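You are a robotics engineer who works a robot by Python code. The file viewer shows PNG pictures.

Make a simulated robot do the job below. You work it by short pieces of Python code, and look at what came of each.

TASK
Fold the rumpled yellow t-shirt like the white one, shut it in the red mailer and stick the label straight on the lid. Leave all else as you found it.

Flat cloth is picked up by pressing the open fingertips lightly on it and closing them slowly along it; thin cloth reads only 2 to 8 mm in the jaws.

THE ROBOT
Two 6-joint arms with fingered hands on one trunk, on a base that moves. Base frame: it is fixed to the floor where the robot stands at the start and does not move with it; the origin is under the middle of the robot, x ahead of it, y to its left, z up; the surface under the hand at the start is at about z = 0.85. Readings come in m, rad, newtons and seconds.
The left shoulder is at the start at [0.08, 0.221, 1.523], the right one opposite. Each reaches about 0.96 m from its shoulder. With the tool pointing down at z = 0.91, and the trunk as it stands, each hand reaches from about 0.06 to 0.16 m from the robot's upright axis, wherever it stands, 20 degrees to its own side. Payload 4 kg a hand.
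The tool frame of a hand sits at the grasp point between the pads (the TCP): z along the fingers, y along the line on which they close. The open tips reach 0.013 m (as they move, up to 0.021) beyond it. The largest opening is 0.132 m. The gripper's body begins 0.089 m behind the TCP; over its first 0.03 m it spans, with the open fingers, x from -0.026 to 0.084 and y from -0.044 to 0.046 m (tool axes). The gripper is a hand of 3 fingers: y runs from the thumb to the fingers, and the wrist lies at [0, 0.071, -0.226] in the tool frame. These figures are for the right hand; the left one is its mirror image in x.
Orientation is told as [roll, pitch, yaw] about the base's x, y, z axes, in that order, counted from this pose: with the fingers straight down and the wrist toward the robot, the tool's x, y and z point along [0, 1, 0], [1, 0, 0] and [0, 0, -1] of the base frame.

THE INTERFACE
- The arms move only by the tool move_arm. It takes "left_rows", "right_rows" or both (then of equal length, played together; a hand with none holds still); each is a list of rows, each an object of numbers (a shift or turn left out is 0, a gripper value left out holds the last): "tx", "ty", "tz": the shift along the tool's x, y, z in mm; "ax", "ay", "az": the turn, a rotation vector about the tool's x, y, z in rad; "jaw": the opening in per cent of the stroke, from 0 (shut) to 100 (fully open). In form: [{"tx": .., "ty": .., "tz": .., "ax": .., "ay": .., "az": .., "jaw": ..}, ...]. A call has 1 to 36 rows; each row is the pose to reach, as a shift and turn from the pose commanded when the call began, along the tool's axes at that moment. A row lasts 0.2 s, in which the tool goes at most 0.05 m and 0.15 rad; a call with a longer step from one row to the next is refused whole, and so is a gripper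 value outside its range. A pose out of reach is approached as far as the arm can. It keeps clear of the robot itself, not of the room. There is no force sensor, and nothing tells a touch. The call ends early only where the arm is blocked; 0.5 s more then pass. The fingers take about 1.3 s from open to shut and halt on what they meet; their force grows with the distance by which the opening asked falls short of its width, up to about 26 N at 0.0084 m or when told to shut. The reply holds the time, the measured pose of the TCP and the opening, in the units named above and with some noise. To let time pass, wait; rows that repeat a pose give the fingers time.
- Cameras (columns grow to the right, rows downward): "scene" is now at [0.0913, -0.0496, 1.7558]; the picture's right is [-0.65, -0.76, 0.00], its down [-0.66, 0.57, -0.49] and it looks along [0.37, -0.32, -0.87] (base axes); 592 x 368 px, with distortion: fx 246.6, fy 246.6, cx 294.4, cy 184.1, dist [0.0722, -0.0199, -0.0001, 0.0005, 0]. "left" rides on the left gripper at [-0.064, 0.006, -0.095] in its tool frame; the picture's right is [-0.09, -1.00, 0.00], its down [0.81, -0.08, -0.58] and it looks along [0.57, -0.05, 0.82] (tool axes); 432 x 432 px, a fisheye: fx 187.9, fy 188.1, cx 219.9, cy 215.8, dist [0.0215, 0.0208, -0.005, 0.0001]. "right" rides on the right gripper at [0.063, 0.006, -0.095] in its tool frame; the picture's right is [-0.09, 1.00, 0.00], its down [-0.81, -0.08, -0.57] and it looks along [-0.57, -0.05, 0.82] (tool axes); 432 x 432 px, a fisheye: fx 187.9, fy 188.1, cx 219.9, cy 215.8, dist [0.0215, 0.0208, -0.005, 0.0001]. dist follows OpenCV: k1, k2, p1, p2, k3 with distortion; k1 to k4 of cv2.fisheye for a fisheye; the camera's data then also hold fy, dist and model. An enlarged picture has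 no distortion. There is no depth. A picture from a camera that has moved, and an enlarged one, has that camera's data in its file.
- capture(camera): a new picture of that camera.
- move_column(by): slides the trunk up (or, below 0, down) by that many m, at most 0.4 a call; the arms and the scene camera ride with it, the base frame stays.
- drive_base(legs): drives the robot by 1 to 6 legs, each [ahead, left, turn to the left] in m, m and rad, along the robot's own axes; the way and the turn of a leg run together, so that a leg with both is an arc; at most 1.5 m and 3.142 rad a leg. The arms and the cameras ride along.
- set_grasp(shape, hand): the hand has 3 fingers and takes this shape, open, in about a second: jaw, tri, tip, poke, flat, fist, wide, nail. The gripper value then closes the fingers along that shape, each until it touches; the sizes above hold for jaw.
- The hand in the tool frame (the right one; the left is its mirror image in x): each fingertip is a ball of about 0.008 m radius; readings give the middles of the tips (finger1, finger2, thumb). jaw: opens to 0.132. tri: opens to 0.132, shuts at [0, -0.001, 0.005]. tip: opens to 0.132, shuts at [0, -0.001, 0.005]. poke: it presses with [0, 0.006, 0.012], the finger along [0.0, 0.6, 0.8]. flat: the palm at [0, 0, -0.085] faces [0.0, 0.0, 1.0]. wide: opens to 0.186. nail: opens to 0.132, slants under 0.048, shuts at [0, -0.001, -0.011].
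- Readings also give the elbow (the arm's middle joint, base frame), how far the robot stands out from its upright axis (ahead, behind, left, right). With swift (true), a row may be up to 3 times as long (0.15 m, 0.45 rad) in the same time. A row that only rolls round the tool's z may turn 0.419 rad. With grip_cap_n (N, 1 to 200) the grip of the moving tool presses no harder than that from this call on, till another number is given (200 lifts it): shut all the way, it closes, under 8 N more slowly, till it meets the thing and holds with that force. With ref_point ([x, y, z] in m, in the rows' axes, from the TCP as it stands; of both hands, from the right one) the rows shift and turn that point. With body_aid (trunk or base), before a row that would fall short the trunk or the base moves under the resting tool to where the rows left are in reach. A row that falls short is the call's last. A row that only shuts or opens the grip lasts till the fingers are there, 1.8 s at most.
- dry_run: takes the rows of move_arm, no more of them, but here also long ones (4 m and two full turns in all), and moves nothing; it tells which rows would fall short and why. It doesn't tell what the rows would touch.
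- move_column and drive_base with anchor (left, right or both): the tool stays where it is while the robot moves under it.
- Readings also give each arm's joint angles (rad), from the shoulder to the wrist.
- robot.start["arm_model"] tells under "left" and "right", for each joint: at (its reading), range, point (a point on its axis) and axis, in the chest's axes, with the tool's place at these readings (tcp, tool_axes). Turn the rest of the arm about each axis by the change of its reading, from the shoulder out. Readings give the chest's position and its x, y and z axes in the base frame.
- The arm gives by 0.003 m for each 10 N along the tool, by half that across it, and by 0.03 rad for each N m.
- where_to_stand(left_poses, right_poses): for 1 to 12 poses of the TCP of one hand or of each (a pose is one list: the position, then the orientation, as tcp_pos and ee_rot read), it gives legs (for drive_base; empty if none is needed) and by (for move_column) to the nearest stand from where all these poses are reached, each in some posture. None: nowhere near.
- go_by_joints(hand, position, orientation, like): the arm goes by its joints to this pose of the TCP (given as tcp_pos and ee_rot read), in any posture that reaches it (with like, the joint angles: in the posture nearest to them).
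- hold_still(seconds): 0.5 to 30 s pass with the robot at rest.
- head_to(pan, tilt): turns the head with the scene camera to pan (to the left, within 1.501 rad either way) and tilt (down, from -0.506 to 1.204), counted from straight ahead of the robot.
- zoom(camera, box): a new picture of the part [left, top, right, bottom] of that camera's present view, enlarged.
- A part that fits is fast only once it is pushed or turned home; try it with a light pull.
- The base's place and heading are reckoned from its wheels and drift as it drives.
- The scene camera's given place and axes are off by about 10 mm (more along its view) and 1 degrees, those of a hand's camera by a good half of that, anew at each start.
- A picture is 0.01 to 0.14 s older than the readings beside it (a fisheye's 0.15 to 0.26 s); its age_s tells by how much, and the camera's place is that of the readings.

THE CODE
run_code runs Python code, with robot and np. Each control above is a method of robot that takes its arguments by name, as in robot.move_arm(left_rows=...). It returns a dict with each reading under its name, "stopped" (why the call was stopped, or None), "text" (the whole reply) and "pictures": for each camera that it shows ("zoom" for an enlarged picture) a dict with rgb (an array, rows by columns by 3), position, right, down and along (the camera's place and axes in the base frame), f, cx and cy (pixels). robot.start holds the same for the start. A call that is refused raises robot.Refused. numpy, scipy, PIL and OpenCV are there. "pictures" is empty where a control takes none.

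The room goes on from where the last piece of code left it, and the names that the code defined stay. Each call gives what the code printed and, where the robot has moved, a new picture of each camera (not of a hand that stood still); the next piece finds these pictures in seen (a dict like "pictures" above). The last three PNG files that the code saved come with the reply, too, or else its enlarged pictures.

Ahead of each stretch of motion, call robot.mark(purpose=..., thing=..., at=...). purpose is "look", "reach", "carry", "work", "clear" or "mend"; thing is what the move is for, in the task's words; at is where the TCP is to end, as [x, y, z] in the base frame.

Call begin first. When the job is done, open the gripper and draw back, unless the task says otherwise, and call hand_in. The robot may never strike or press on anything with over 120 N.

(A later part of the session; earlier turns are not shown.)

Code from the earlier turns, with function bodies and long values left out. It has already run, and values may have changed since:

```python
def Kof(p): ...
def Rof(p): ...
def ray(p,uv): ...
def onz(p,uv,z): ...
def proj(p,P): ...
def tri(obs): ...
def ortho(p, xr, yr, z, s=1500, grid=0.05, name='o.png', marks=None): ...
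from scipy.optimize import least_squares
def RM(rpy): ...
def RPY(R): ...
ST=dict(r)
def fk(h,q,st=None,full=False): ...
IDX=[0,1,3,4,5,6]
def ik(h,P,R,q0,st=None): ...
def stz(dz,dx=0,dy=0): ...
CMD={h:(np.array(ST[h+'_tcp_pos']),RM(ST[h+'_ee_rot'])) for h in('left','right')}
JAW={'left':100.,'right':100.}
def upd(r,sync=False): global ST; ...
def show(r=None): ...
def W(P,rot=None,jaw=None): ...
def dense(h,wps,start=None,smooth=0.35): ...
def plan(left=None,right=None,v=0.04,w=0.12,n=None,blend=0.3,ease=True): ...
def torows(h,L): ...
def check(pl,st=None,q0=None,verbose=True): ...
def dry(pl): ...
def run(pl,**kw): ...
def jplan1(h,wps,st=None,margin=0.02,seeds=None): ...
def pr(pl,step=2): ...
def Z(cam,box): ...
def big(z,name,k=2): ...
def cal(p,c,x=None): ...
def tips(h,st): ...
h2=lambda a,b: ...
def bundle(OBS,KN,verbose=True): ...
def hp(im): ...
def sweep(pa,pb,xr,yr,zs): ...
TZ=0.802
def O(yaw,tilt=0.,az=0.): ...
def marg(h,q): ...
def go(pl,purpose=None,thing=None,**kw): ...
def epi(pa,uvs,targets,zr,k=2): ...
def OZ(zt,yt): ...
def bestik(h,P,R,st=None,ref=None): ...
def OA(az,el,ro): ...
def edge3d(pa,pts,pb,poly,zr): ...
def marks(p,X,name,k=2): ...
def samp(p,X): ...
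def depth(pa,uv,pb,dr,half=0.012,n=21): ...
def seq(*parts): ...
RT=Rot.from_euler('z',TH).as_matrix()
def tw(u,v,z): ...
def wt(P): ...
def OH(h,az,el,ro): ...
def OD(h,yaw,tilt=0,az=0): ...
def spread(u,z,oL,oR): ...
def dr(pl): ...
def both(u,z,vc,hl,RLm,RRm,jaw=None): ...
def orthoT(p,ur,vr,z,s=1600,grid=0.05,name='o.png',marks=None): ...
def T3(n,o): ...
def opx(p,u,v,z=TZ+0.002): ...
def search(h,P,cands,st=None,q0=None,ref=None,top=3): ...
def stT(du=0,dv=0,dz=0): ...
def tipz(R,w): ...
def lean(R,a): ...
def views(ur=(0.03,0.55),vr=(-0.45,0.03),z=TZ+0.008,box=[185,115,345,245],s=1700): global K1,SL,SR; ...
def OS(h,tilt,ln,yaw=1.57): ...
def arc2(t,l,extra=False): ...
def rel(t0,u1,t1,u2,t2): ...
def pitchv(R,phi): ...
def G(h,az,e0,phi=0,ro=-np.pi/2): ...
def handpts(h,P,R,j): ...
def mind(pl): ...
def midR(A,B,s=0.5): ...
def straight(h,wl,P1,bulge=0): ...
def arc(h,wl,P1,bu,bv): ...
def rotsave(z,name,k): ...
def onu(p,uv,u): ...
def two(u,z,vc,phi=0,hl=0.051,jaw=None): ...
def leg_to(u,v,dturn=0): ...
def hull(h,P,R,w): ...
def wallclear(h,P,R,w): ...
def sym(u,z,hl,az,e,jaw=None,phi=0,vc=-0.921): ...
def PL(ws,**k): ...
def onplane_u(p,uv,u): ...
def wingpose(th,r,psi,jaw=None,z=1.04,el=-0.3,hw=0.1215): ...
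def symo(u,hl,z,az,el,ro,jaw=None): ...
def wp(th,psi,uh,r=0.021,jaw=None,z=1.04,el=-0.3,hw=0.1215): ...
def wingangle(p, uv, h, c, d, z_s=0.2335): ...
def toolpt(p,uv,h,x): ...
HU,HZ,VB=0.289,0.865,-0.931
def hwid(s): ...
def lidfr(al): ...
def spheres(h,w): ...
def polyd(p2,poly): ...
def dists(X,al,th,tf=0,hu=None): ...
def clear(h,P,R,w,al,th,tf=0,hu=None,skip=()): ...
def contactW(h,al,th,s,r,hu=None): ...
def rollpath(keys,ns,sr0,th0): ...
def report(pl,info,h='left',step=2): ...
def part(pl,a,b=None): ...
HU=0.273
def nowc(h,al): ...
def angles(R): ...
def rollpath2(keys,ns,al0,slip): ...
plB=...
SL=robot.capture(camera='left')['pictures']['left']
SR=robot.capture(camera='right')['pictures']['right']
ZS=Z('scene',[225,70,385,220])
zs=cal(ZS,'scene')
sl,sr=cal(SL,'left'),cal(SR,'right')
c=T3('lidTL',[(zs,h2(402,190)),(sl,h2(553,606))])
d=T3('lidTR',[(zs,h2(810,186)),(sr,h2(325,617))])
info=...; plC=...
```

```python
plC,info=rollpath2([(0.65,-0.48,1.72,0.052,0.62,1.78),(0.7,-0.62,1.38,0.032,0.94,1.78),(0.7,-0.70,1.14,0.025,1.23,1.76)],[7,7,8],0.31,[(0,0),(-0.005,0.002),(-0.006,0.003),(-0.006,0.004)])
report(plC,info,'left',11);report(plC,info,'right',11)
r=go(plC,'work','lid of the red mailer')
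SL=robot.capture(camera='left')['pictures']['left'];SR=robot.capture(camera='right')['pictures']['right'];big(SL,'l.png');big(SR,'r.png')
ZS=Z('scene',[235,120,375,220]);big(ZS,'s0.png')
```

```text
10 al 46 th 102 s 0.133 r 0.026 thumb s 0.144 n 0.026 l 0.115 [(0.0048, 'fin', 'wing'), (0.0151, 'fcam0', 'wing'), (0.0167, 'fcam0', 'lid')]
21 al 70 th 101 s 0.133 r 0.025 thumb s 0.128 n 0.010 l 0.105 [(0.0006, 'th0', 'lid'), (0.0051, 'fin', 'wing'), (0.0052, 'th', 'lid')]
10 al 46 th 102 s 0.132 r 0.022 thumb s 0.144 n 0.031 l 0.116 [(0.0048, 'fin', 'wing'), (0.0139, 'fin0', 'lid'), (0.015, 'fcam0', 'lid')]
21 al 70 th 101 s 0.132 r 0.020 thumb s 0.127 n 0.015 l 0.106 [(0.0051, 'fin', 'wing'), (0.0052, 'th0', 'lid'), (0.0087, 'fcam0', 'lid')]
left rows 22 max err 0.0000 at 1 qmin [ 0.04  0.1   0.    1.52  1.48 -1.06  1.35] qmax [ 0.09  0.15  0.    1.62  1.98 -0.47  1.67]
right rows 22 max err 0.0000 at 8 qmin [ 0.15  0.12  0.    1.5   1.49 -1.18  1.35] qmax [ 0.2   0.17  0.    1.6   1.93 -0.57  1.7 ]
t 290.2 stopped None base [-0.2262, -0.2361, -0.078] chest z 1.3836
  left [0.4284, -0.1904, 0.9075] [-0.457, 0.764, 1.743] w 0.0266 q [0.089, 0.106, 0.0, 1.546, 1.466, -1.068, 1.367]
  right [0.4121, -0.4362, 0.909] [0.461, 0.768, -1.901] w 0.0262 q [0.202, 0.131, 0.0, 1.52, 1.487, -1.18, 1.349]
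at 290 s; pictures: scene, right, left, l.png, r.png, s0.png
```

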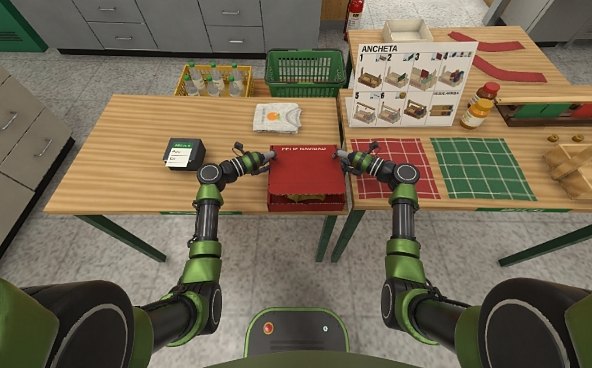

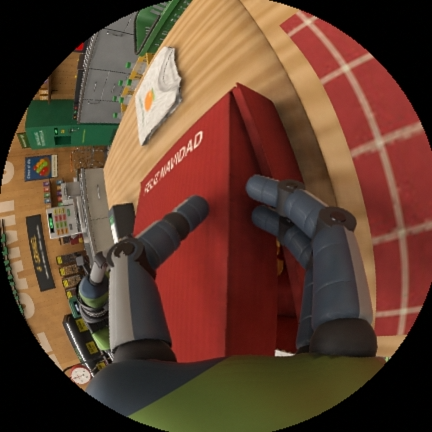

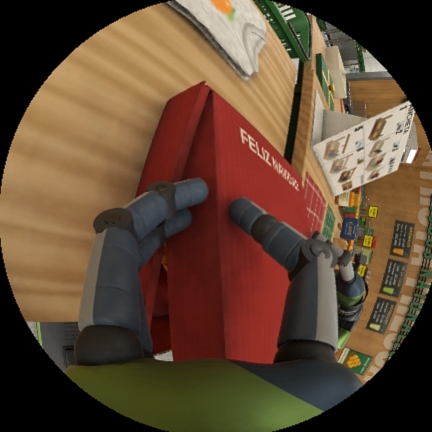

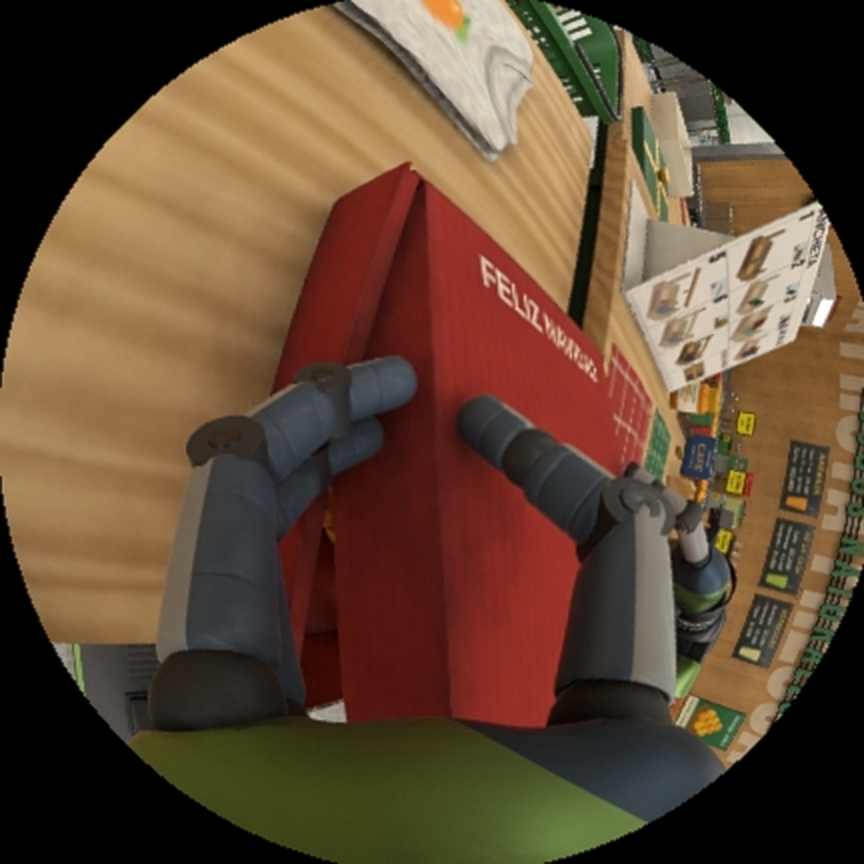

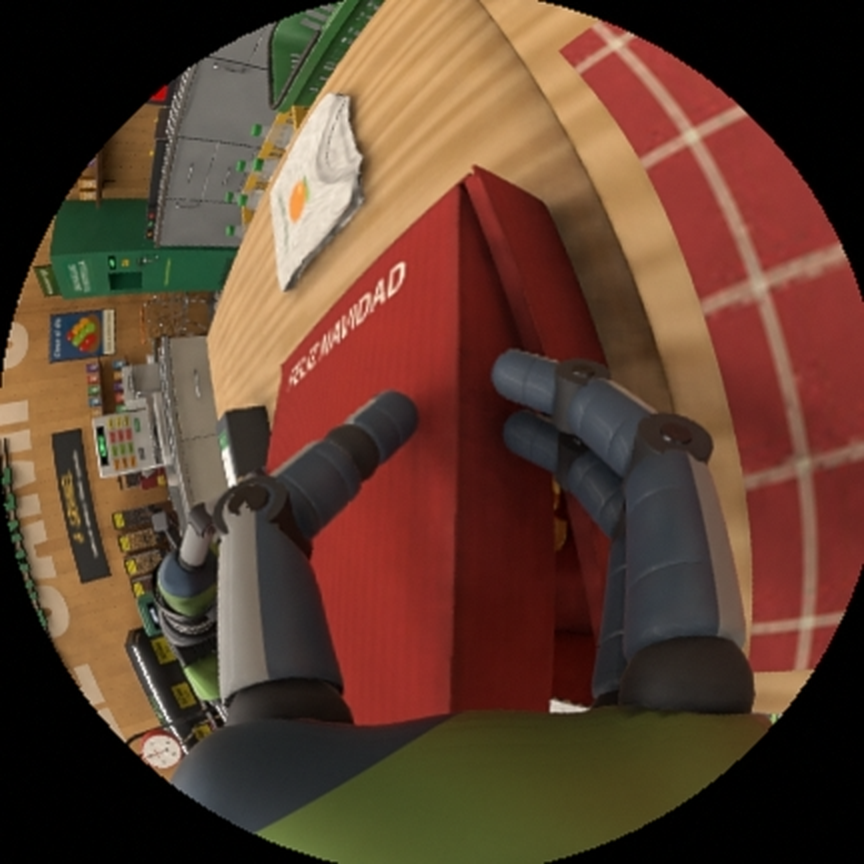

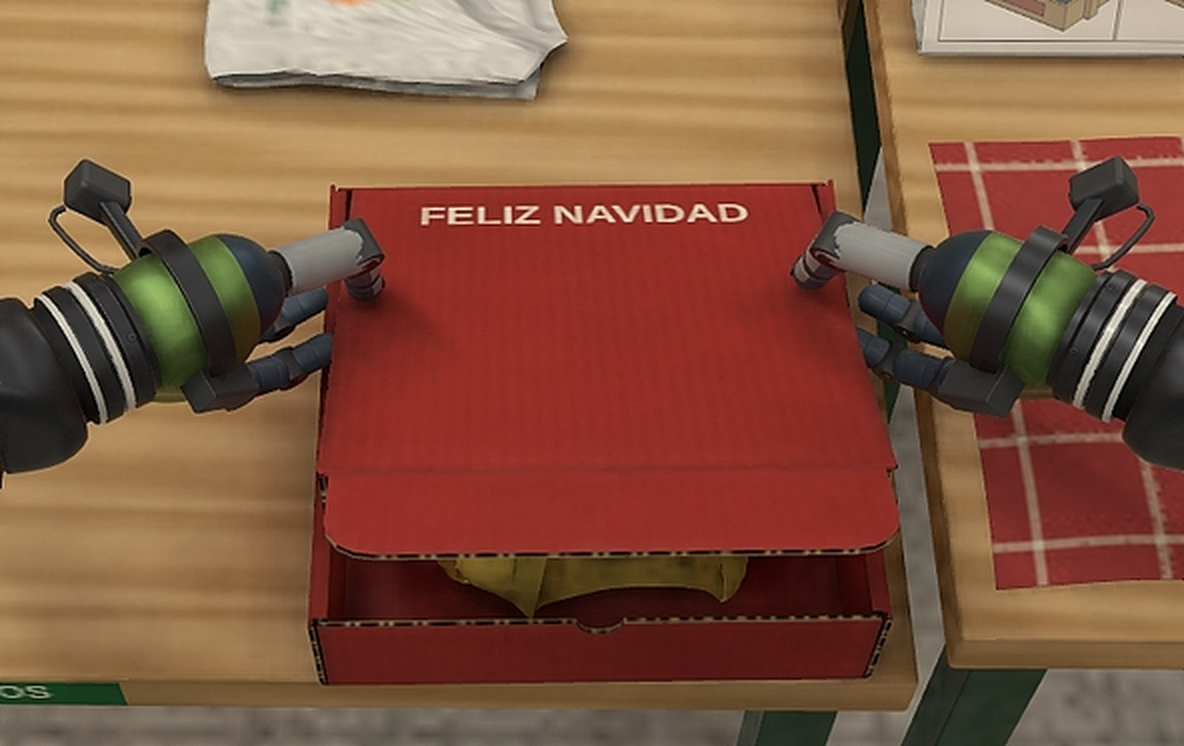

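```python
zs=cal(ZS,'scene');sl,sr=cal(SL,'left'),cal(SR,'right')
def boxpose(zs,pts):
    o={}
    for n,uv,z in pts: o[n]=wt(np.ravel(onz(zs,h2(*uv),z)));print(n,o[n].round(4))
    return o
o=boxpose(zs,(('NL top',(309,621),0.865),('NR top',(891,615),0.865),('NL bot',(321,684),TZ),('NR bot',(873,678),TZ),('FL top',(331,186),0.865),('FR top',(832,181),0.865),('table corner',(917,681),TZ)))
T3('wall FL',[(zs,h2(331,186)),(sl,h2(409,163))]);T3('wall FR',[(zs,h2(832,181)),(sr,h2(473,166))])
def fital(zs,uv,s,hu):
    f=least_squares(lambda x:proj(zs,np.array([tw(*(np.array([hu,x[1],HZ])+s*lidfr(x[0])[0]))]))[0]-np.array(h2(*uv)),[1.2,-0.93]);return np.degrees(f.x[0]).round(1),f.x[1].round(4)
hu=(o['FL top'][0]+o['FR top'][0])/2-0.002
print(hu,fital(zs,(316,471),0.26,hu),fital(zs,(898,468),0.26,hu),fital(zs,(610,553),0.316,hu))
for h in('left','right'): print(wt(np.array(ST[h+'_tcp_pos'])+np.array(ST[h+'_fingertips'])@RM(ST[h+'_ee_rot']).T).round(4))
```

```text
NL top [-0.0031 -0.8013  0.865 ]
NR top [ 0.0002 -1.071   0.865 ]
NL bot [-0.0053 -0.8007  0.802 ]
NR bot [-0.0017 -1.0721  0.802 ]
FL top [ 0.2603 -0.796   0.865 ]
FR top [ 0.263  -1.0658  0.865 ]
table corner [-0.0033 -1.0935  0.802 ]
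wall FL [ 0.2615 -0.7958  0.8624] [0.0008 0.0008]
wall FR [ 0.2639 -1.0659  0.8654] [0.0009 0.0009]
0.2596725953929908 (np.float64(68.1), np.float64(-0.8131)) (np.float64(67.8), np.float64(-1.0599)) (np.float64(68.1), np.float64(-0.9364))
[[ 0.1566 -0.7957  0.9001]
 [ 0.1378 -0.8021  0.883 ]
 [ 0.1523 -0.8227  0.9171]]
[[ 0.1612 -1.0737  0.8954]
 [ 0.1418 -1.0638  0.8847]
 [ 0.1583 -1.0402  0.9214]]
at 290 s; pictures: none, as the robot has not moved
```

```python
dL=RT@[0.041,0.012,-0.006];dR=RT@[0.037,0.012,-0.006]
pl=plan(left=[W(CMD['left'][0]+dL)],right=[W(CMD['right'][0]+dR)],v=0.007)
r=go(pl,'mend','red mailer')
SL=robot.capture(camera='left')['pictures']['left'];SR=robot.capture(camera='right')['pictures']['right'];big(SL,'l.png');big(SR,'r.png')
ZS=Z('scene',[235,120,375,220]);big(ZS,'s0.png')
```

```text
left rows 9 max err 0.0000 at 8 qmin [ 0.09  0.12  0.    1.35  1.48 -1.08  1.29] qmax [ 0.1   0.24  0.    1.52  1.51 -1.07  1.35]
right rows 9 max err 0.0000 at 1 qmin [ 0.16  0.15  0.    1.36  1.49 -1.18  1.3 ] qmax [ 0.2   0.24  0.    1.5   1.51 -1.13  1.35]
t 292.7 stopped None base [-0.2262, -0.2362, -0.078] chest z 1.3836
  left [0.4697, -0.1812, 0.9022] [-0.455, 0.764, 1.743] w 0.0249 q [0.11, 0.223, 0.0, 1.381, 1.496, -1.086, 1.311]
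  right [0.4472, -0.4265, 0.9031] [0.46, 0.766, -1.9] w 0.0251 q [0.161, 0.227, 0.0, 1.377, 1.501, -1.136, 1.302]
at 293 s; pictures: scene, right, left, l.png, r.png, s0.png
```

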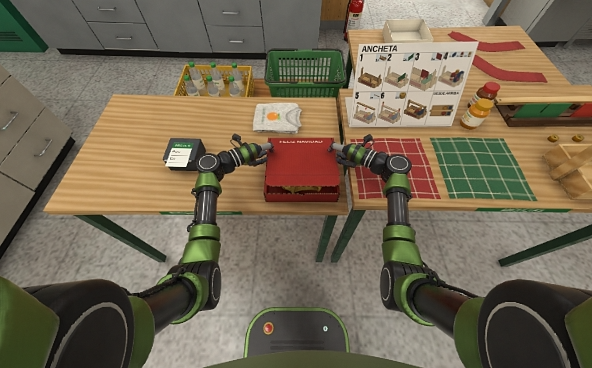

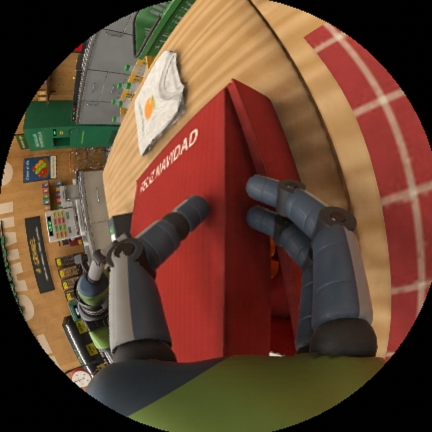

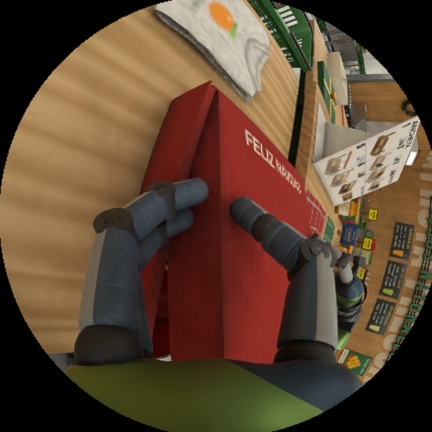

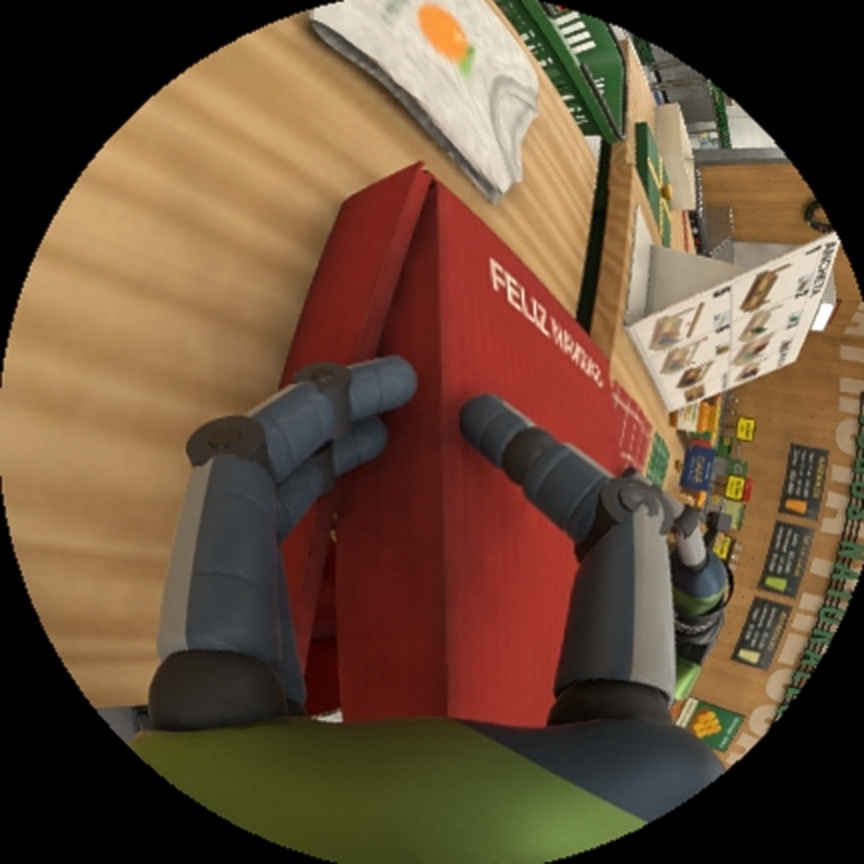

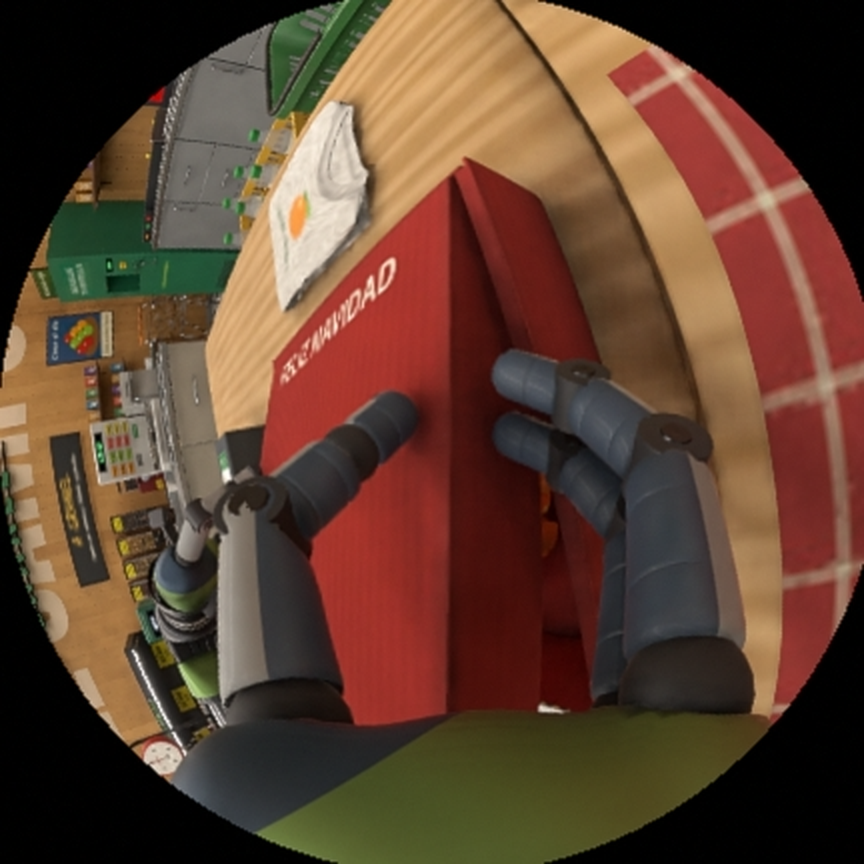

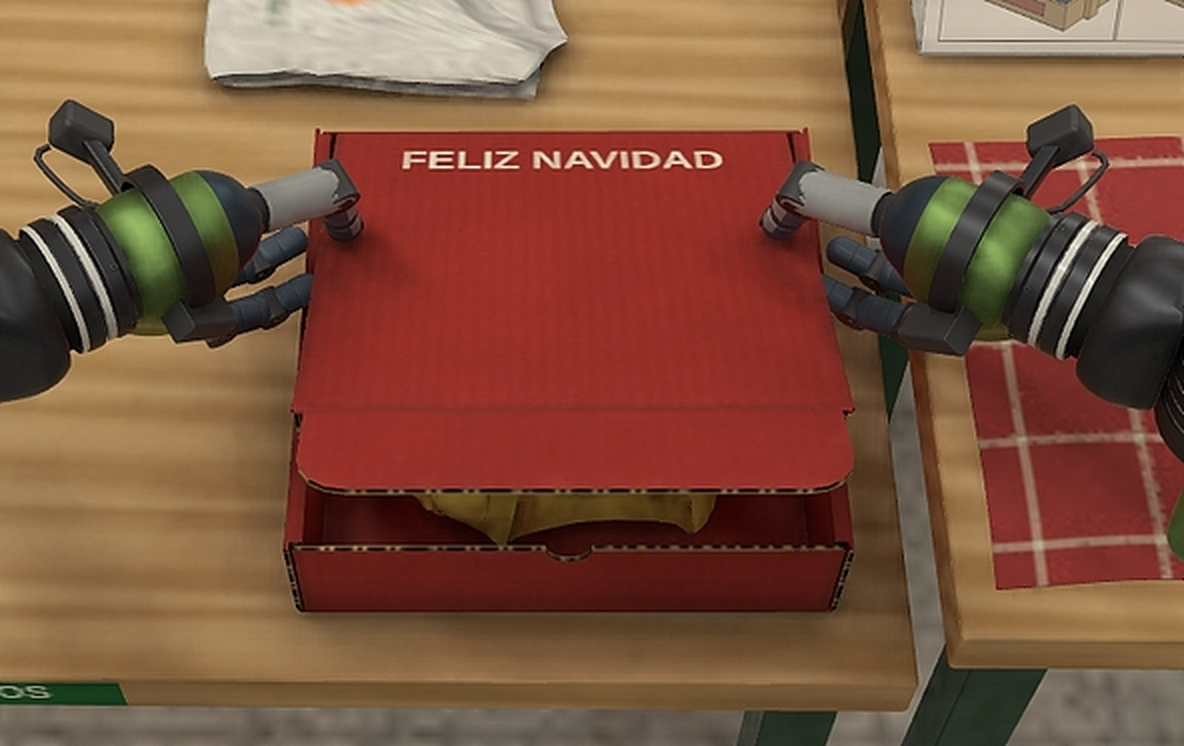

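```python
zs=cal(ZS,'scene');sl,sr=cal(SL,'left'),cal(SR,'right')
o=boxpose(zs,(('NL top',(283,546),0.865),('NR top',(855,546),0.865),('NL bot',(297,611),TZ),('NR bot',(838,611),TZ),('FL top',(316,129),0.865),('FR top',(808,129),0.865)))
T3('wall FL',[(zs,h2(316,129)),(sl,h2(421,162))]);T3('wall FR',[(zs,h2(808,129)),(sr,h2(464,158))])
HU=(o['FL top'][0]+o['FR top'][0])/2-0.002;VB=np.mean([o[k][1] for k in o])
print(HU,VB,fital(zs,(291,412),0.26,HU),fital(zs,(852,413),0.26,HU),fital(zs,(575,491),0.316,HU))
for h in('left','right'): print(wt(np.array(ST[h+'_tcp_pos'])+np.array(ST[h+'_fingertips'])@RM(ST[h+'_ee_rot']).T).round(4))
ZR=Z('right',[230,180,310,260]);big(ZR,'r.png')
```

```text
NL top [ 0.037  -0.7863  0.865 ]
NR top [ 0.0371 -1.0577  0.865 ]
NL bot [ 0.0353 -0.7861  0.802 ]
NR bot [ 0.0355 -1.0582  0.802 ]
FL top [ 0.3015 -0.7853  0.865 ]
FR top [ 0.3005 -1.0558  0.865 ]
wall FL [ 0.3025 -0.7851  0.8625] [0.0009 0.0009]
wall FR [ 0.2999 -1.0556  0.8669] [0.0008 0.0008]
0.2989600230641575 -0.921563380657151 (np.float64(70.1), np.float64(-0.799)) (np.float64(70.3), np.float64(-1.0452)) (np.float64(70.1), np.float64(-0.9229))
[[ 0.1971 -0.7832  0.8947]
 [ 0.1778 -0.7902  0.8792]
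 [ 0.1927 -0.8105  0.9125]]
[[ 0.1954 -1.0612  0.8896]
 [ 0.1763 -1.0495  0.8828]
 [ 0.1925 -1.0277  0.9154]]
at 293 s; pictures: r.png
```

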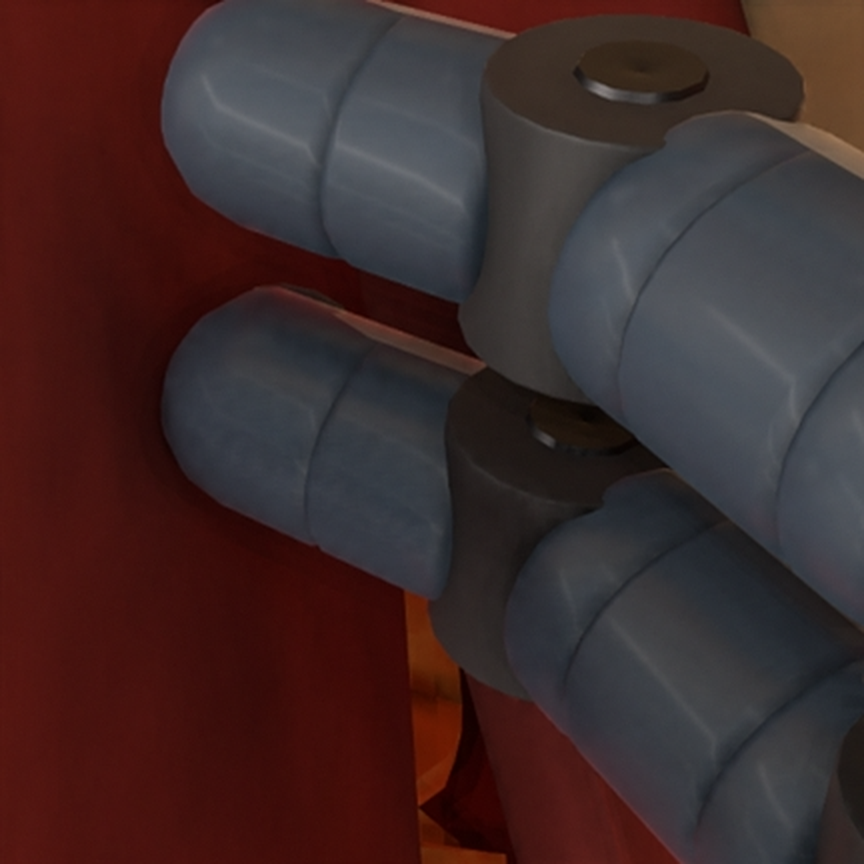

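```python
def contactF(al,tf,r,v,hu=None):
    hu=HU if hu is None else hu;c,n=lidfr(al);df=np.cos(tf)*c-np.sin(tf)*n;nf=np.sin(tf)*c+np.cos(tf)*n
    C=np.array([hu,v,HZ])+0.259*c;return C+r*df+0.0095*nf,C+0.056*df
FC=[i for i,s in enumerate(spheres('left',0.03)) if s[0]=='fcam0'][0]
def flapW(al,tf,r,az,el,ro,w,v=-0.95):
    R=OH('left',az,el,ro);X,E=contactF(np.radians(al),np.radians(tf),r,v);return W(tw(*X)-R@spheres('left',w)[FC][1],R,w/0.00132)
FK=[(70,-22,0.05,0.6,-0.8,1.9,0.033),(70,0,0.046,0.6,-0.8,1.9,0.033),(70.3,20,0.043,0.6,-0.78,1.9,0.033),(70.6,40,0.040,0.6,-0.76,1.9,0.033),(71,60,0.037,0.6,-0.74,1.9,0.033),(71.5,80,0.034,0.6,-0.72,1.9,0.033),(72.5,98,0.032,0.6,-0.7,1.9,0.033),(76,106,0.031,0.6,-0.7,1.9,0.031),(80.5,105,0.030,0.6,-0.7,1.9,0.029)]
for k in FK:
    P,R,j=flapW(*k);cl=clear('left',P,R,k[-1],np.radians(k[0]),1.57,np.radians(max(k[1],0)),skip=[('fcam0','flap')]);sn=[];o_=[]
    for c_ in cl:
        if c_[1:] not in sn: sn.append(c_[1:]);o_.append(c_)
    q,e=ik('left',P,R,ST['left_joint angles'])
    print(k[:2],wt(P).round(3),'edge',contactF(np.radians(k[0]),np.radians(k[1]),0,0)[1][[0,2]].round(3),o_[:4],round(e,3),q[IDX].round(2))
```

```text
(70, -22) [ 0.036 -0.962  1.017] edge [0.014 0.991] [(0.0174, 'fcam', 'flap'), (0.0199, 'fin', 'flap'), (0.0203, 'fin0', 'flap'), (0.0414, 'fcam0', 'lid')] 0.046 [-0.41 -0.13  2.1   0.39 -0.48  3.  ]
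(70, 0) [ 0.027 -0.962  1.001] edge [0.003 0.973] [(-0.0007, 'fcam', 'flap'), (0.0023, 'fin0', 'flap'), (0.0034, 'fin', 'flap'), (0.0375, 'fcam0', 'lid')] 0.045 [-0.42 -0.16  2.09  0.39 -0.43  3.  ]
(70.3, 20) [ 0.023 -0.962  0.984] edge [-0.001  0.952] [(0.0017, 'fcam', 'flap'), (0.0056, 'fin0', 'flap'), (0.0074, 'fin', 'flap'), (0.0345, 'fcam0', 'lid')] 0.042 [-0.43 -0.19  2.06  0.39 -0.36  3.  ]
(70.6, 40) [ 0.024 -0.961  0.969] edge [0.002 0.931] [(0.0037, 'fcam', 'flap'), (0.0082, 'fin0', 'flap'), (0.012, 'fin', 'flap'), (0.0232, 'th0', 'flap')] 0.0 [-0.6  -0.17  2.05  2.65  0.45  0.71]
(71, 60) [ 0.03  -0.961  0.956] edge [0.012 0.913] [(0.0053, 'fcam', 'flap'), (0.0099, 'fin0', 'flap'), (0.0108, 'th0', 'flap'), (0.0108, 'th0', 'lid')] 0.0 [-0.59 -0.17  2.    2.59  0.38  0.78]
(71.5, 80) [ 0.038 -0.961  0.945] edge [0.027 0.898] [(0.004, 'th0', 'flap'), (0.004, 'th0', 'lid'), (0.0061, 'fcam', 'flap'), (0.0094, 'th', 'flap')] 0.0 [-0.57 -0.16  1.95  2.53  0.32  0.84]
(72.5, 98) [ 0.047 -0.961  0.937] edge [0.043 0.888] [(0.0029, 'th0', 'lid'), (0.0062, 'fcam', 'flap'), (0.0074, 'th0', 'flap'), (0.0081, 'th', 'lid')] 0.0 [-0.56 -0.15  1.9   2.46  0.27  0.92]
(76, 106) [ 0.048 -0.96   0.92 ] edge [0.05  0.872] [(0.0007, 'th0', 'lid'), (0.0059, 'fcam', 'flap'), (0.0062, 'th', 'lid'), (0.0085, 'fin0', 'flap')] 0.0 [-0.56 -0.15  1.85  2.33  0.23  1.05]
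(80.5, 105) [ 0.045 -0.96   0.899] edge [0.049 0.852] [(-0.0015, 'th0', 'lid'), (0.004, 'fcam0', 'box'), (0.0043, 'th', 'lid'), (0.0055, 'fcam', 'box')] 0.0 [-0.56 -0.16  1.8   2.1   0.2   1.29]
at 293 s; pictures: none, as the robot has not moved
```

```python
res=[]
for az in(0.7,0.9,1.1,1.25):
  for el in(-0.3,-0.5,-0.7,-0.9):
    for ro in(1.4,1.6,1.8,2.0,2.2):
        q=np.array(ST['left_joint angles']);ok=True;Qs=[]
        P0,R0=CMD['left'];A=flapW(70,-22,0.05,az,el,ro,0.033)
        for s in(0.33,0.66,1): q,e=ik('left',P0*(1-s)+A[0]*s,midR(R0,A[1],s),q);ok&=e<0.001;Qs.append(q)
        B=flapW(76,106,0.031,az,el,ro,0.031);q,e=ik('left',B[0],B[1],q);ok&=e<0.001;Qs.append(q)
        if not ok: continue
        Qs=np.array(Qs);T=wt(B[0]+B[1]@spheres('left',0.031)[20][1]);c,n=lidfr(np.radians(76));d=T-np.array([HU,VB,HZ])
        c1=clear('left',B[0],B[1],0.031,np.radians(76),1.57,np.radians(106),skip=[('fcam0','flap'),('th0','lid')])[0]
        A0=flapW(70,0,0.046,az,el,ro,0.033);c0=clear('left',A0[0],A0[1],0.033,np.radians(70),1.57,0,skip=[('fcam0','flap')])[0]
        res.append((az,el,ro,round(min(marg('left',x) for x in Qs),2),Qs[:,5].max().round(2),Qs[:,1].min().round(2),'thumb s %.3f n %.3f'%(d@c,d@n),c0,c1))
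for x in res:
    if x[4]<-0.3 and x[3]>0.25: print(x)
```

```text
(0.7, -0.3, 1.4, np.float64(0.37), np.float64(-0.47), np.float64(-0.25), 'thumb s 0.272 n 0.008', (-0.007, 'fcam', 'flap'), (0.0047, 'fcam', 'flap'))
(0.7, -0.5, 1.4, np.float64(0.51), np.float64(-0.38), np.float64(-0.22), 'thumb s 0.266 n 0.006', (-0.005, 'fin0', 'flap'), (-0.0005, 'th0', 'flap'))
(0.7, -0.7, 1.4, np.float64(0.45), np.float64(-0.41), np.float64(-0.15), 'thumb s 0.259 n 0.003', (-0.0043, 'fin0', 'flap'), (-0.0069, 'th0', 'flap'))
(0.7, -0.9, 1.4, np.float64(0.4), np.float64(-0.57), np.float64(-0.08), 'thumb s 0.253 n -0.002', (-0.0037, 'fin0', 'flap'), (-0.0057, 'th', 'lid'))
(0.9, -0.3, 1.4, np.float64(0.65), np.float64(-0.76), np.float64(-0.2), 'thumb s 0.277 n 0.007', (-0.0085, 'fcam', 'flap'), (0.0035, 'fcam', 'flap'))
(0.9, -0.3, 1.6, np.float64(0.53), np.float64(-0.61), np.float64(-0.21), 'thumb s 0.270 n 0.012', (-0.0078, 'fcam', 'flap'), (0.004, 'fcam', 'flap'))
(0.9, -0.3, 1.8, np.float64(0.4), np.float64(-0.46), np.float64(-0.22), 'thumb s 0.263 n 0.015', (-0.0068, 'fcam', 'flap'), (0.0046, 'fcam', 'flap'))
(0.9, -0.5, 1.4, np.float64(0.56), np.float64(-0.71), np.float64(-0.17), 'thumb s 0.271 n 0.005', (-0.0038, 'fcam', 'flap'), (0.0035, 'fcam', 'flap'))
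(0.9, -0.5, 1.6, np.float64(0.54), np.float64(-0.55), np.float64(-0.18), 'thumb s 0.264 n 0.009', (-0.0037, 'fcam', 'flap'), (0.0011, 'th0', 'flap'))
(0.9, -0.5, 1.8, np.float64(0.52), np.float64(-0.41), np.float64(-0.19), 'thumb s 0.257 n 0.012', (-0.0039, 'fcam', 'flap'), (0.0029, 'th0', 'flap'))
(0.9, -0.7, 1.4, np.float64(0.49), np.float64(-0.71), np.float64(-0.1), 'thumb s 0.266 n 0.001', (-0.0016, 'fin0', 'flap'), (-0.0028, 'th0', 'flap'))
(0.9, -0.7, 1.6, np.float64(0.48), np.float64(-0.56), np.float64(-0.12), 'thumb s 0.258 n 0.005', (-0.0011, 'fin0', 'flap'), (-0.0041, 'th0', 'flap'))
(0.9, -0.7, 1.8, np.float64(0.37), np.float64(-0.42), np.float64(-0.12), 'thumb s 0.250 n 0.008', (-0.001, 'fcam', 'flap'), (0.0022, 'th0', 'flap'))
(0.9, -0.9, 1.4, np.float64(0.47), np.float64(-0.79), np.float64(-0.04), 'thumb s 0.260 n -0.004', (-0.0011, 'fin0', 'flap'), (-0.007, 'th0', 'flap'))
(0.9, -0.9, 1.6, np.float64(0.41), np.float64(-0.66), np.float64(-0.05), 'thumb s 0.252 n -0.000', (-0.0012, 'fin0', 'flap'), (-0.0035, 'th', 'lid'))
(1.1, -0.3, 1.4, np.float64(0.74), np.float64(-1.04), np.float64(-0.11), 'thumb s 0.281 n 0.006', (-0.0118, 'fcam', 'flap'), (0.0021, 'fcam', 'flap'))
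(1.1, -0.3, 1.6, np.float64(0.72), np.float64(-0.89), np.float64(-0.13), 'thumb s 0.274 n 0.011', (-0.0094, 'fcam', 'flap'), (-0.0041, 'cam', 'flap'))
(1.1, -0.3, 1.8, np.float64(0.66), np.float64(-0.74), np.float64(-0.15), 'thumb s 0.265 n 0.014', (-0.0084, 'fcam', 'flap'), (-0.0155, 'cam', 'flap'))
(1.1, -0.3, 2.0, np.float64(0.62), np.float64(-0.59), np.float64(-0.16), 'thumb s 0.257 n 0.015', (-0.0073, 'fcam', 'flap'), (-0.0168, 'cam', 'flap'))
(1.1, -0.3, 2.2, np.float64(0.6), np.float64(-0.45), np.float64(-0.17), 'thumb s 0.249 n 0.015', (-0.0057, 'fcam', 'flap'), (-0.0124, 'cam', 'flap'))
(1.1, -0.5, 1.4, np.float64(0.63), np.float64(-1.0), np.float64(-0.09), 'thumb s 0.277 n 0.003', (-0.0051, 'fcam', 'flap'), (0.0021, 'fcam', 'flap'))
(1.1, -0.5, 1.6, np.float64(0.61), np.float64(-0.85), np.float64(-0.1), 'thumb s 0.269 n 0.008', (-0.0046, 'fcam', 'flap'), (0.0027, 'fcam', 'flap'))
(1.1, -0.5, 1.8, np.float64(0.59), np.float64(-0.71), np.float64(-0.12), 'thumb s 0.261 n 0.011', (-0.0037, 'fcam', 'flap'), (0.0018, 'th0', 'flap'))
(1.1, -0.5, 2.0, np.float64(0.57), np.float64(-0.58), np.float64(-0.13), 'thumb s 0.252 n 0.013', (-0.0031, 'fcam', 'flap'), (-0.0067, 'cam', 'flap'))
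(1.1, -0.5, 2.2, np.float64(0.36), np.float64(-0.45), np.float64(-0.13), 'thumb s 0.244 n 0.012', (-0.0028, 'fcam', 'flap'), (-0.0145, 'cam', 'flap'))
(1.1, -0.7, 1.4, np.float64(0.56), np.float64(-1.0), np.float64(-0.03), 'thumb s 0.272 n -0.001', (-0.0002, 'fcam', 'flap'), (0.0019, 'fcam', 'flap'))
(1.1, -0.7, 1.6, np.float64(0.54), np.float64(-0.85), np.float64(-0.05), 'thumb s 0.264 n 0.004', (-0.0004, 'fcam', 'flap'), (-0.0032, 'th0', 'flap'))
(1.1, -0.7, 1.8, np.float64(0.52), np.float64(-0.71), np.float64(-0.06), 'thumb s 0.256 n 0.007', (-0.0006, 'fcam', 'flap'), (-0.0019, 'th0', 'flap'))
(1.1, -0.7, 2.0, np.float64(0.34), np.float64(-0.57), np.float64(-0.07), 'thumb s 0.247 n 0.008', (-0.0006, 'fcam', 'flap'), (0.0037, 'fcam', 'flap'))
(1.1, -0.9, 1.4, np.float64(0.54), np.float64(-1.03), np.float64(0.02), 'thumb s 0.268 n -0.006', (0.0008, 'fin0', 'flap'), (0.001, 'th0', 'flap'))
(1.1, -0.9, 1.6, np.float64(0.52), np.float64(-0.89), np.float64(0.0), 'thumb s 0.260 n -0.002', (0.0009, 'fin0', 'flap'), (-0.0084, 'th0', 'flap'))
(1.1, -0.9, 1.8, np.float64(0.39), np.float64(-0.77), np.float64(-0.01), 'thumb s 0.251 n 0.001', (0.0009, 'fcam', 'flap'), (-0.0022, 'th', 'lid'))
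(1.25, -0.3, 1.4, np.float64(0.66), np.float64(-1.17), np.float64(-0.03), 'thumb s 0.284 n 0.005', (-0.0122, 'fcam', 'flap'), (0.0009, 'fcam', 'flap'))
(1.25, -0.3, 1.6, np.float64(0.79), np.float64(-1.08), np.float64(-0.06), 'thumb s 0.276 n 0.010', (-0.0117, 'fcam', 'flap'), (-0.0006, 'cam', 'lid'))
(1.25, -0.3, 1.8, np.float64(0.76), np.float64(-0.94), np.float64(-0.08), 'thumb s 0.267 n 0.013', (-0.0111, 'fcam', 'flap'), (-0.0115, 'cam', 'lid'))
(1.25, -0.3, 2.0, np.float64(0.74), np.float64(-0.8), np.float64(-0.09), 'thumb s 0.258 n 0.015', (-0.0083, 'fcam', 'flap'), (-0.0159, 'cam', 'lid'))
(1.25, -0.3, 2.2, np.float64(0.7), np.float64(-0.66), np.float64(-0.1), 'thumb s 0.249 n 0.014', (-0.0068, 'fcam', 'flap'), (-0.0084, 'cam', 'flap'))
(1.25, -0.5, 1.4, np.float64(0.71), np.float64(-1.15), np.float64(-0.01), 'thumb s 0.281 n 0.002', (-0.0043, 'fcam', 'flap'), (0.0009, 'fcam', 'flap'))
(1.25, -0.5, 1.6, np.float64(0.69), np.float64(-1.05), np.float64(-0.03), 'thumb s 0.272 n 0.007', (-0.0052, 'fcam', 'flap'), (0.0016, 'fcam', 'flap'))
(1.25, -0.5, 1.8, np.float64(0.66), np.float64(-0.91), np.float64(-0.05), 'thumb s 0.264 n 0.010', (-0.0049, 'fcam', 'flap'), (0.0019, 'th0', 'flap'))
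(1.25, -0.5, 2.0, np.float64(0.63), np.float64(-0.79), np.float64(-0.06), 'thumb s 0.255 n 0.012', (-0.0033, 'fcam', 'flap'), (-0.0028, 'cam', 'lid'))
(1.25, -0.5, 2.2, np.float64(0.49), np.float64(-0.67), np.float64(-0.07), 'thumb s 0.246 n 0.012', (-0.0022, 'fcam', 'flap'), (-0.0139, 'cam', 'lid'))
(1.25, -0.7, 1.4, np.float64(0.64), np.float64(-1.15), np.float64(0.03), 'thumb s 0.277 n -0.002', (0.0002, 'fcam', 'flap'), (0.0008, 'fcam', 'flap'))
(1.25, -0.7, 1.6, np.float64(0.61), np.float64(-1.05), np.float64(0.01), 'thumb s 0.269 n 0.003', (-0.0001, 'fcam', 'flap'), (0.0006, 'th0', 'flap'))
(1.25, -0.7, 1.8, np.float64(0.59), np.float64(-0.91), np.float64(-0.0), 'thumb s 0.260 n 0.006', (-0.0002, 'fcam', 'flap'), (-0.0037, 'th0', 'flap'))
(1.25, -0.7, 2.0, np.float64(0.49), np.float64(-0.78), np.float64(-0.02), 'thumb s 0.251 n 0.007', (-0.0003, 'fcam', 'flap'), (0.0013, 'th0', 'flap'))
(1.25, -0.9, 1.4, np.float64(0.6), np.float64(-1.15), np.float64(0.08), 'thumb s 0.274 n -0.008', (0.0017, 'fcam', 'flap'), (0.0006, 'fcam', 'flap'))
(1.25, -0.9, 1.6, np.float64(0.58), np.float64(-1.06), np.float64(0.06), 'thumb s 0.265 n -0.003', (0.0014, 'fcam', 'flap'), (-0.0026, 'th0', 'flap'))
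(1.25, -0.9, 1.8, np.float64(0.53), np.float64(-0.94), np.float64(0.04), 'thumb s 0.256 n -0.001', (0.0012, 'fcam', 'flap'), (-0.0069, 'th0', 'flap'))
(1.25, -0.9, 2.0, np.float64(0.29), np.float64(-0.83), np.float64(0.03), 'thumb s 0.247 n 0.001', (0.0012, 'fcam', 'flap'), (-0.0017, 'th', 'lid'))
at 293 s; pictures: none, as the robot has not moved
```

```python
FA=(1.08,-0.7,1.98);VF=-0.95
def pathclear(L,al,tf=0,h='left',skip=()):
    return [clear(h,P,R,j*0.00132,np.radians(al),1.57,np.radians(tf),skip=skip)[0] for P,R,j in L]
PL0,RL_=CMD['left'];PR0,RR_=CMD['right']
pre=flapW(70,-14,0.047,*FA,0.034,VF)
p1=dict(left=[W(PL0+RT@[0,0.003,0])],right=[W(PR0+RT@[0.001,0.001,-0.0075],None,JAW['right']+0.014/0.00132)],n=4)
p2=dict(left=[W(PL0+RT@[-0.008,0.02,0.035],RL_,26),W(tw(0.105,-0.84,1.02),midR(RL_,pre[1]),26),W(pre[0]+[0,0,0.012],pre[1],26),pre],v=[0.02,0.03,0.03,0.01])
pl=seq(p1,p2)
print(pathclear(pl['left'][4:],70));print(min(mind(pl)))
r=go(pl,'reach','front flap of the red mailer lid')
SL=robot.capture(camera='left')['pictures']['left'];SR=robot.capture(camera='right')['pictures']['right'];big(SL,'l.png');big(SR,'r.png')
ZS=Z('scene',[235,120,375,220]);big(ZS,'s0.png')
for h in('left','right'): print(wt(np.array(ST[h+'_tcp_pos'])+np.array(ST[h+'_fingertips'])@RM(ST[h+'_ee_rot']).T).round(4),(wt(ST[h+'_tcp_pos'])-wt(CMD[h][0])).round(4))
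```

```text
[(0.0027, 'fin0', 'wing'), (0.01, 'fin0', 'wing'), (0.0134, 'fin0', 'lid'), (0.009, 'fin0', 'lid'), (0.0117, 'fin0', 'lid'), (0.0228, 'fin', 'lid'), (0.0334, 'fin', 'lid'), (0.0383, 'fin', 'flap'), (0.0365, 'fin', 'flap'), (0.0325, 'fin', 'flap'), (0.029, 'fin', 'flap'), (0.0247, 'fcam', 'flap'), (0.0184, 'fcam', 'flap'), (0.0126, 'fcam', 'flap'), (0.0105, 'fcam', 'flap')]
0.135
left rows 19 max err 0.0000 at 4 qmin [-0.31 -0.08  0.    1.35  0.9  -1.12  1.29] qmax [ 0.14  0.24  0.    2.07  1.51 -0.68  2.65]
right rows 19 max err 0.0000 at 3 qmin [ 0.16  0.24  0.    1.33  1.51 -1.13  1.27] qmax [ 0.16  0.24  0.    1.35  1.52 -1.13  1.3 ]
t 297.8 stopped None base [-0.2261, -0.2361, -0.078] chest z 1.3848
  left [0.294, -0.334, 1.011] [0.434, 0.776, 2.569] w 0.0343 q [-0.307, -0.091, 0.0, 2.068, 0.908, -0.674, 2.635]
  right [0.449, -0.4242, 0.9004] [0.459, 0.769, -1.9] w 0.0389 q [0.155, 0.234, 0.0, 1.354, 1.511, -1.131, 1.288]
[[ 0.012  -0.985   0.9999]
 [ 0.0353 -0.9897  1.0052]
 [ 0.0316 -0.9377  1.0109]] [-0.0015 -0.0011 -0.0012]
[[ 0.2142 -1.0271  0.8941]
 [ 0.2136 -1.0507  0.8897]
 [ 0.1591 -1.0433  0.8997]] [-0.0014 -0.0011  0.0035]
at 298 s; pictures: scene, right, left, l.png, r.png, s0.png
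```

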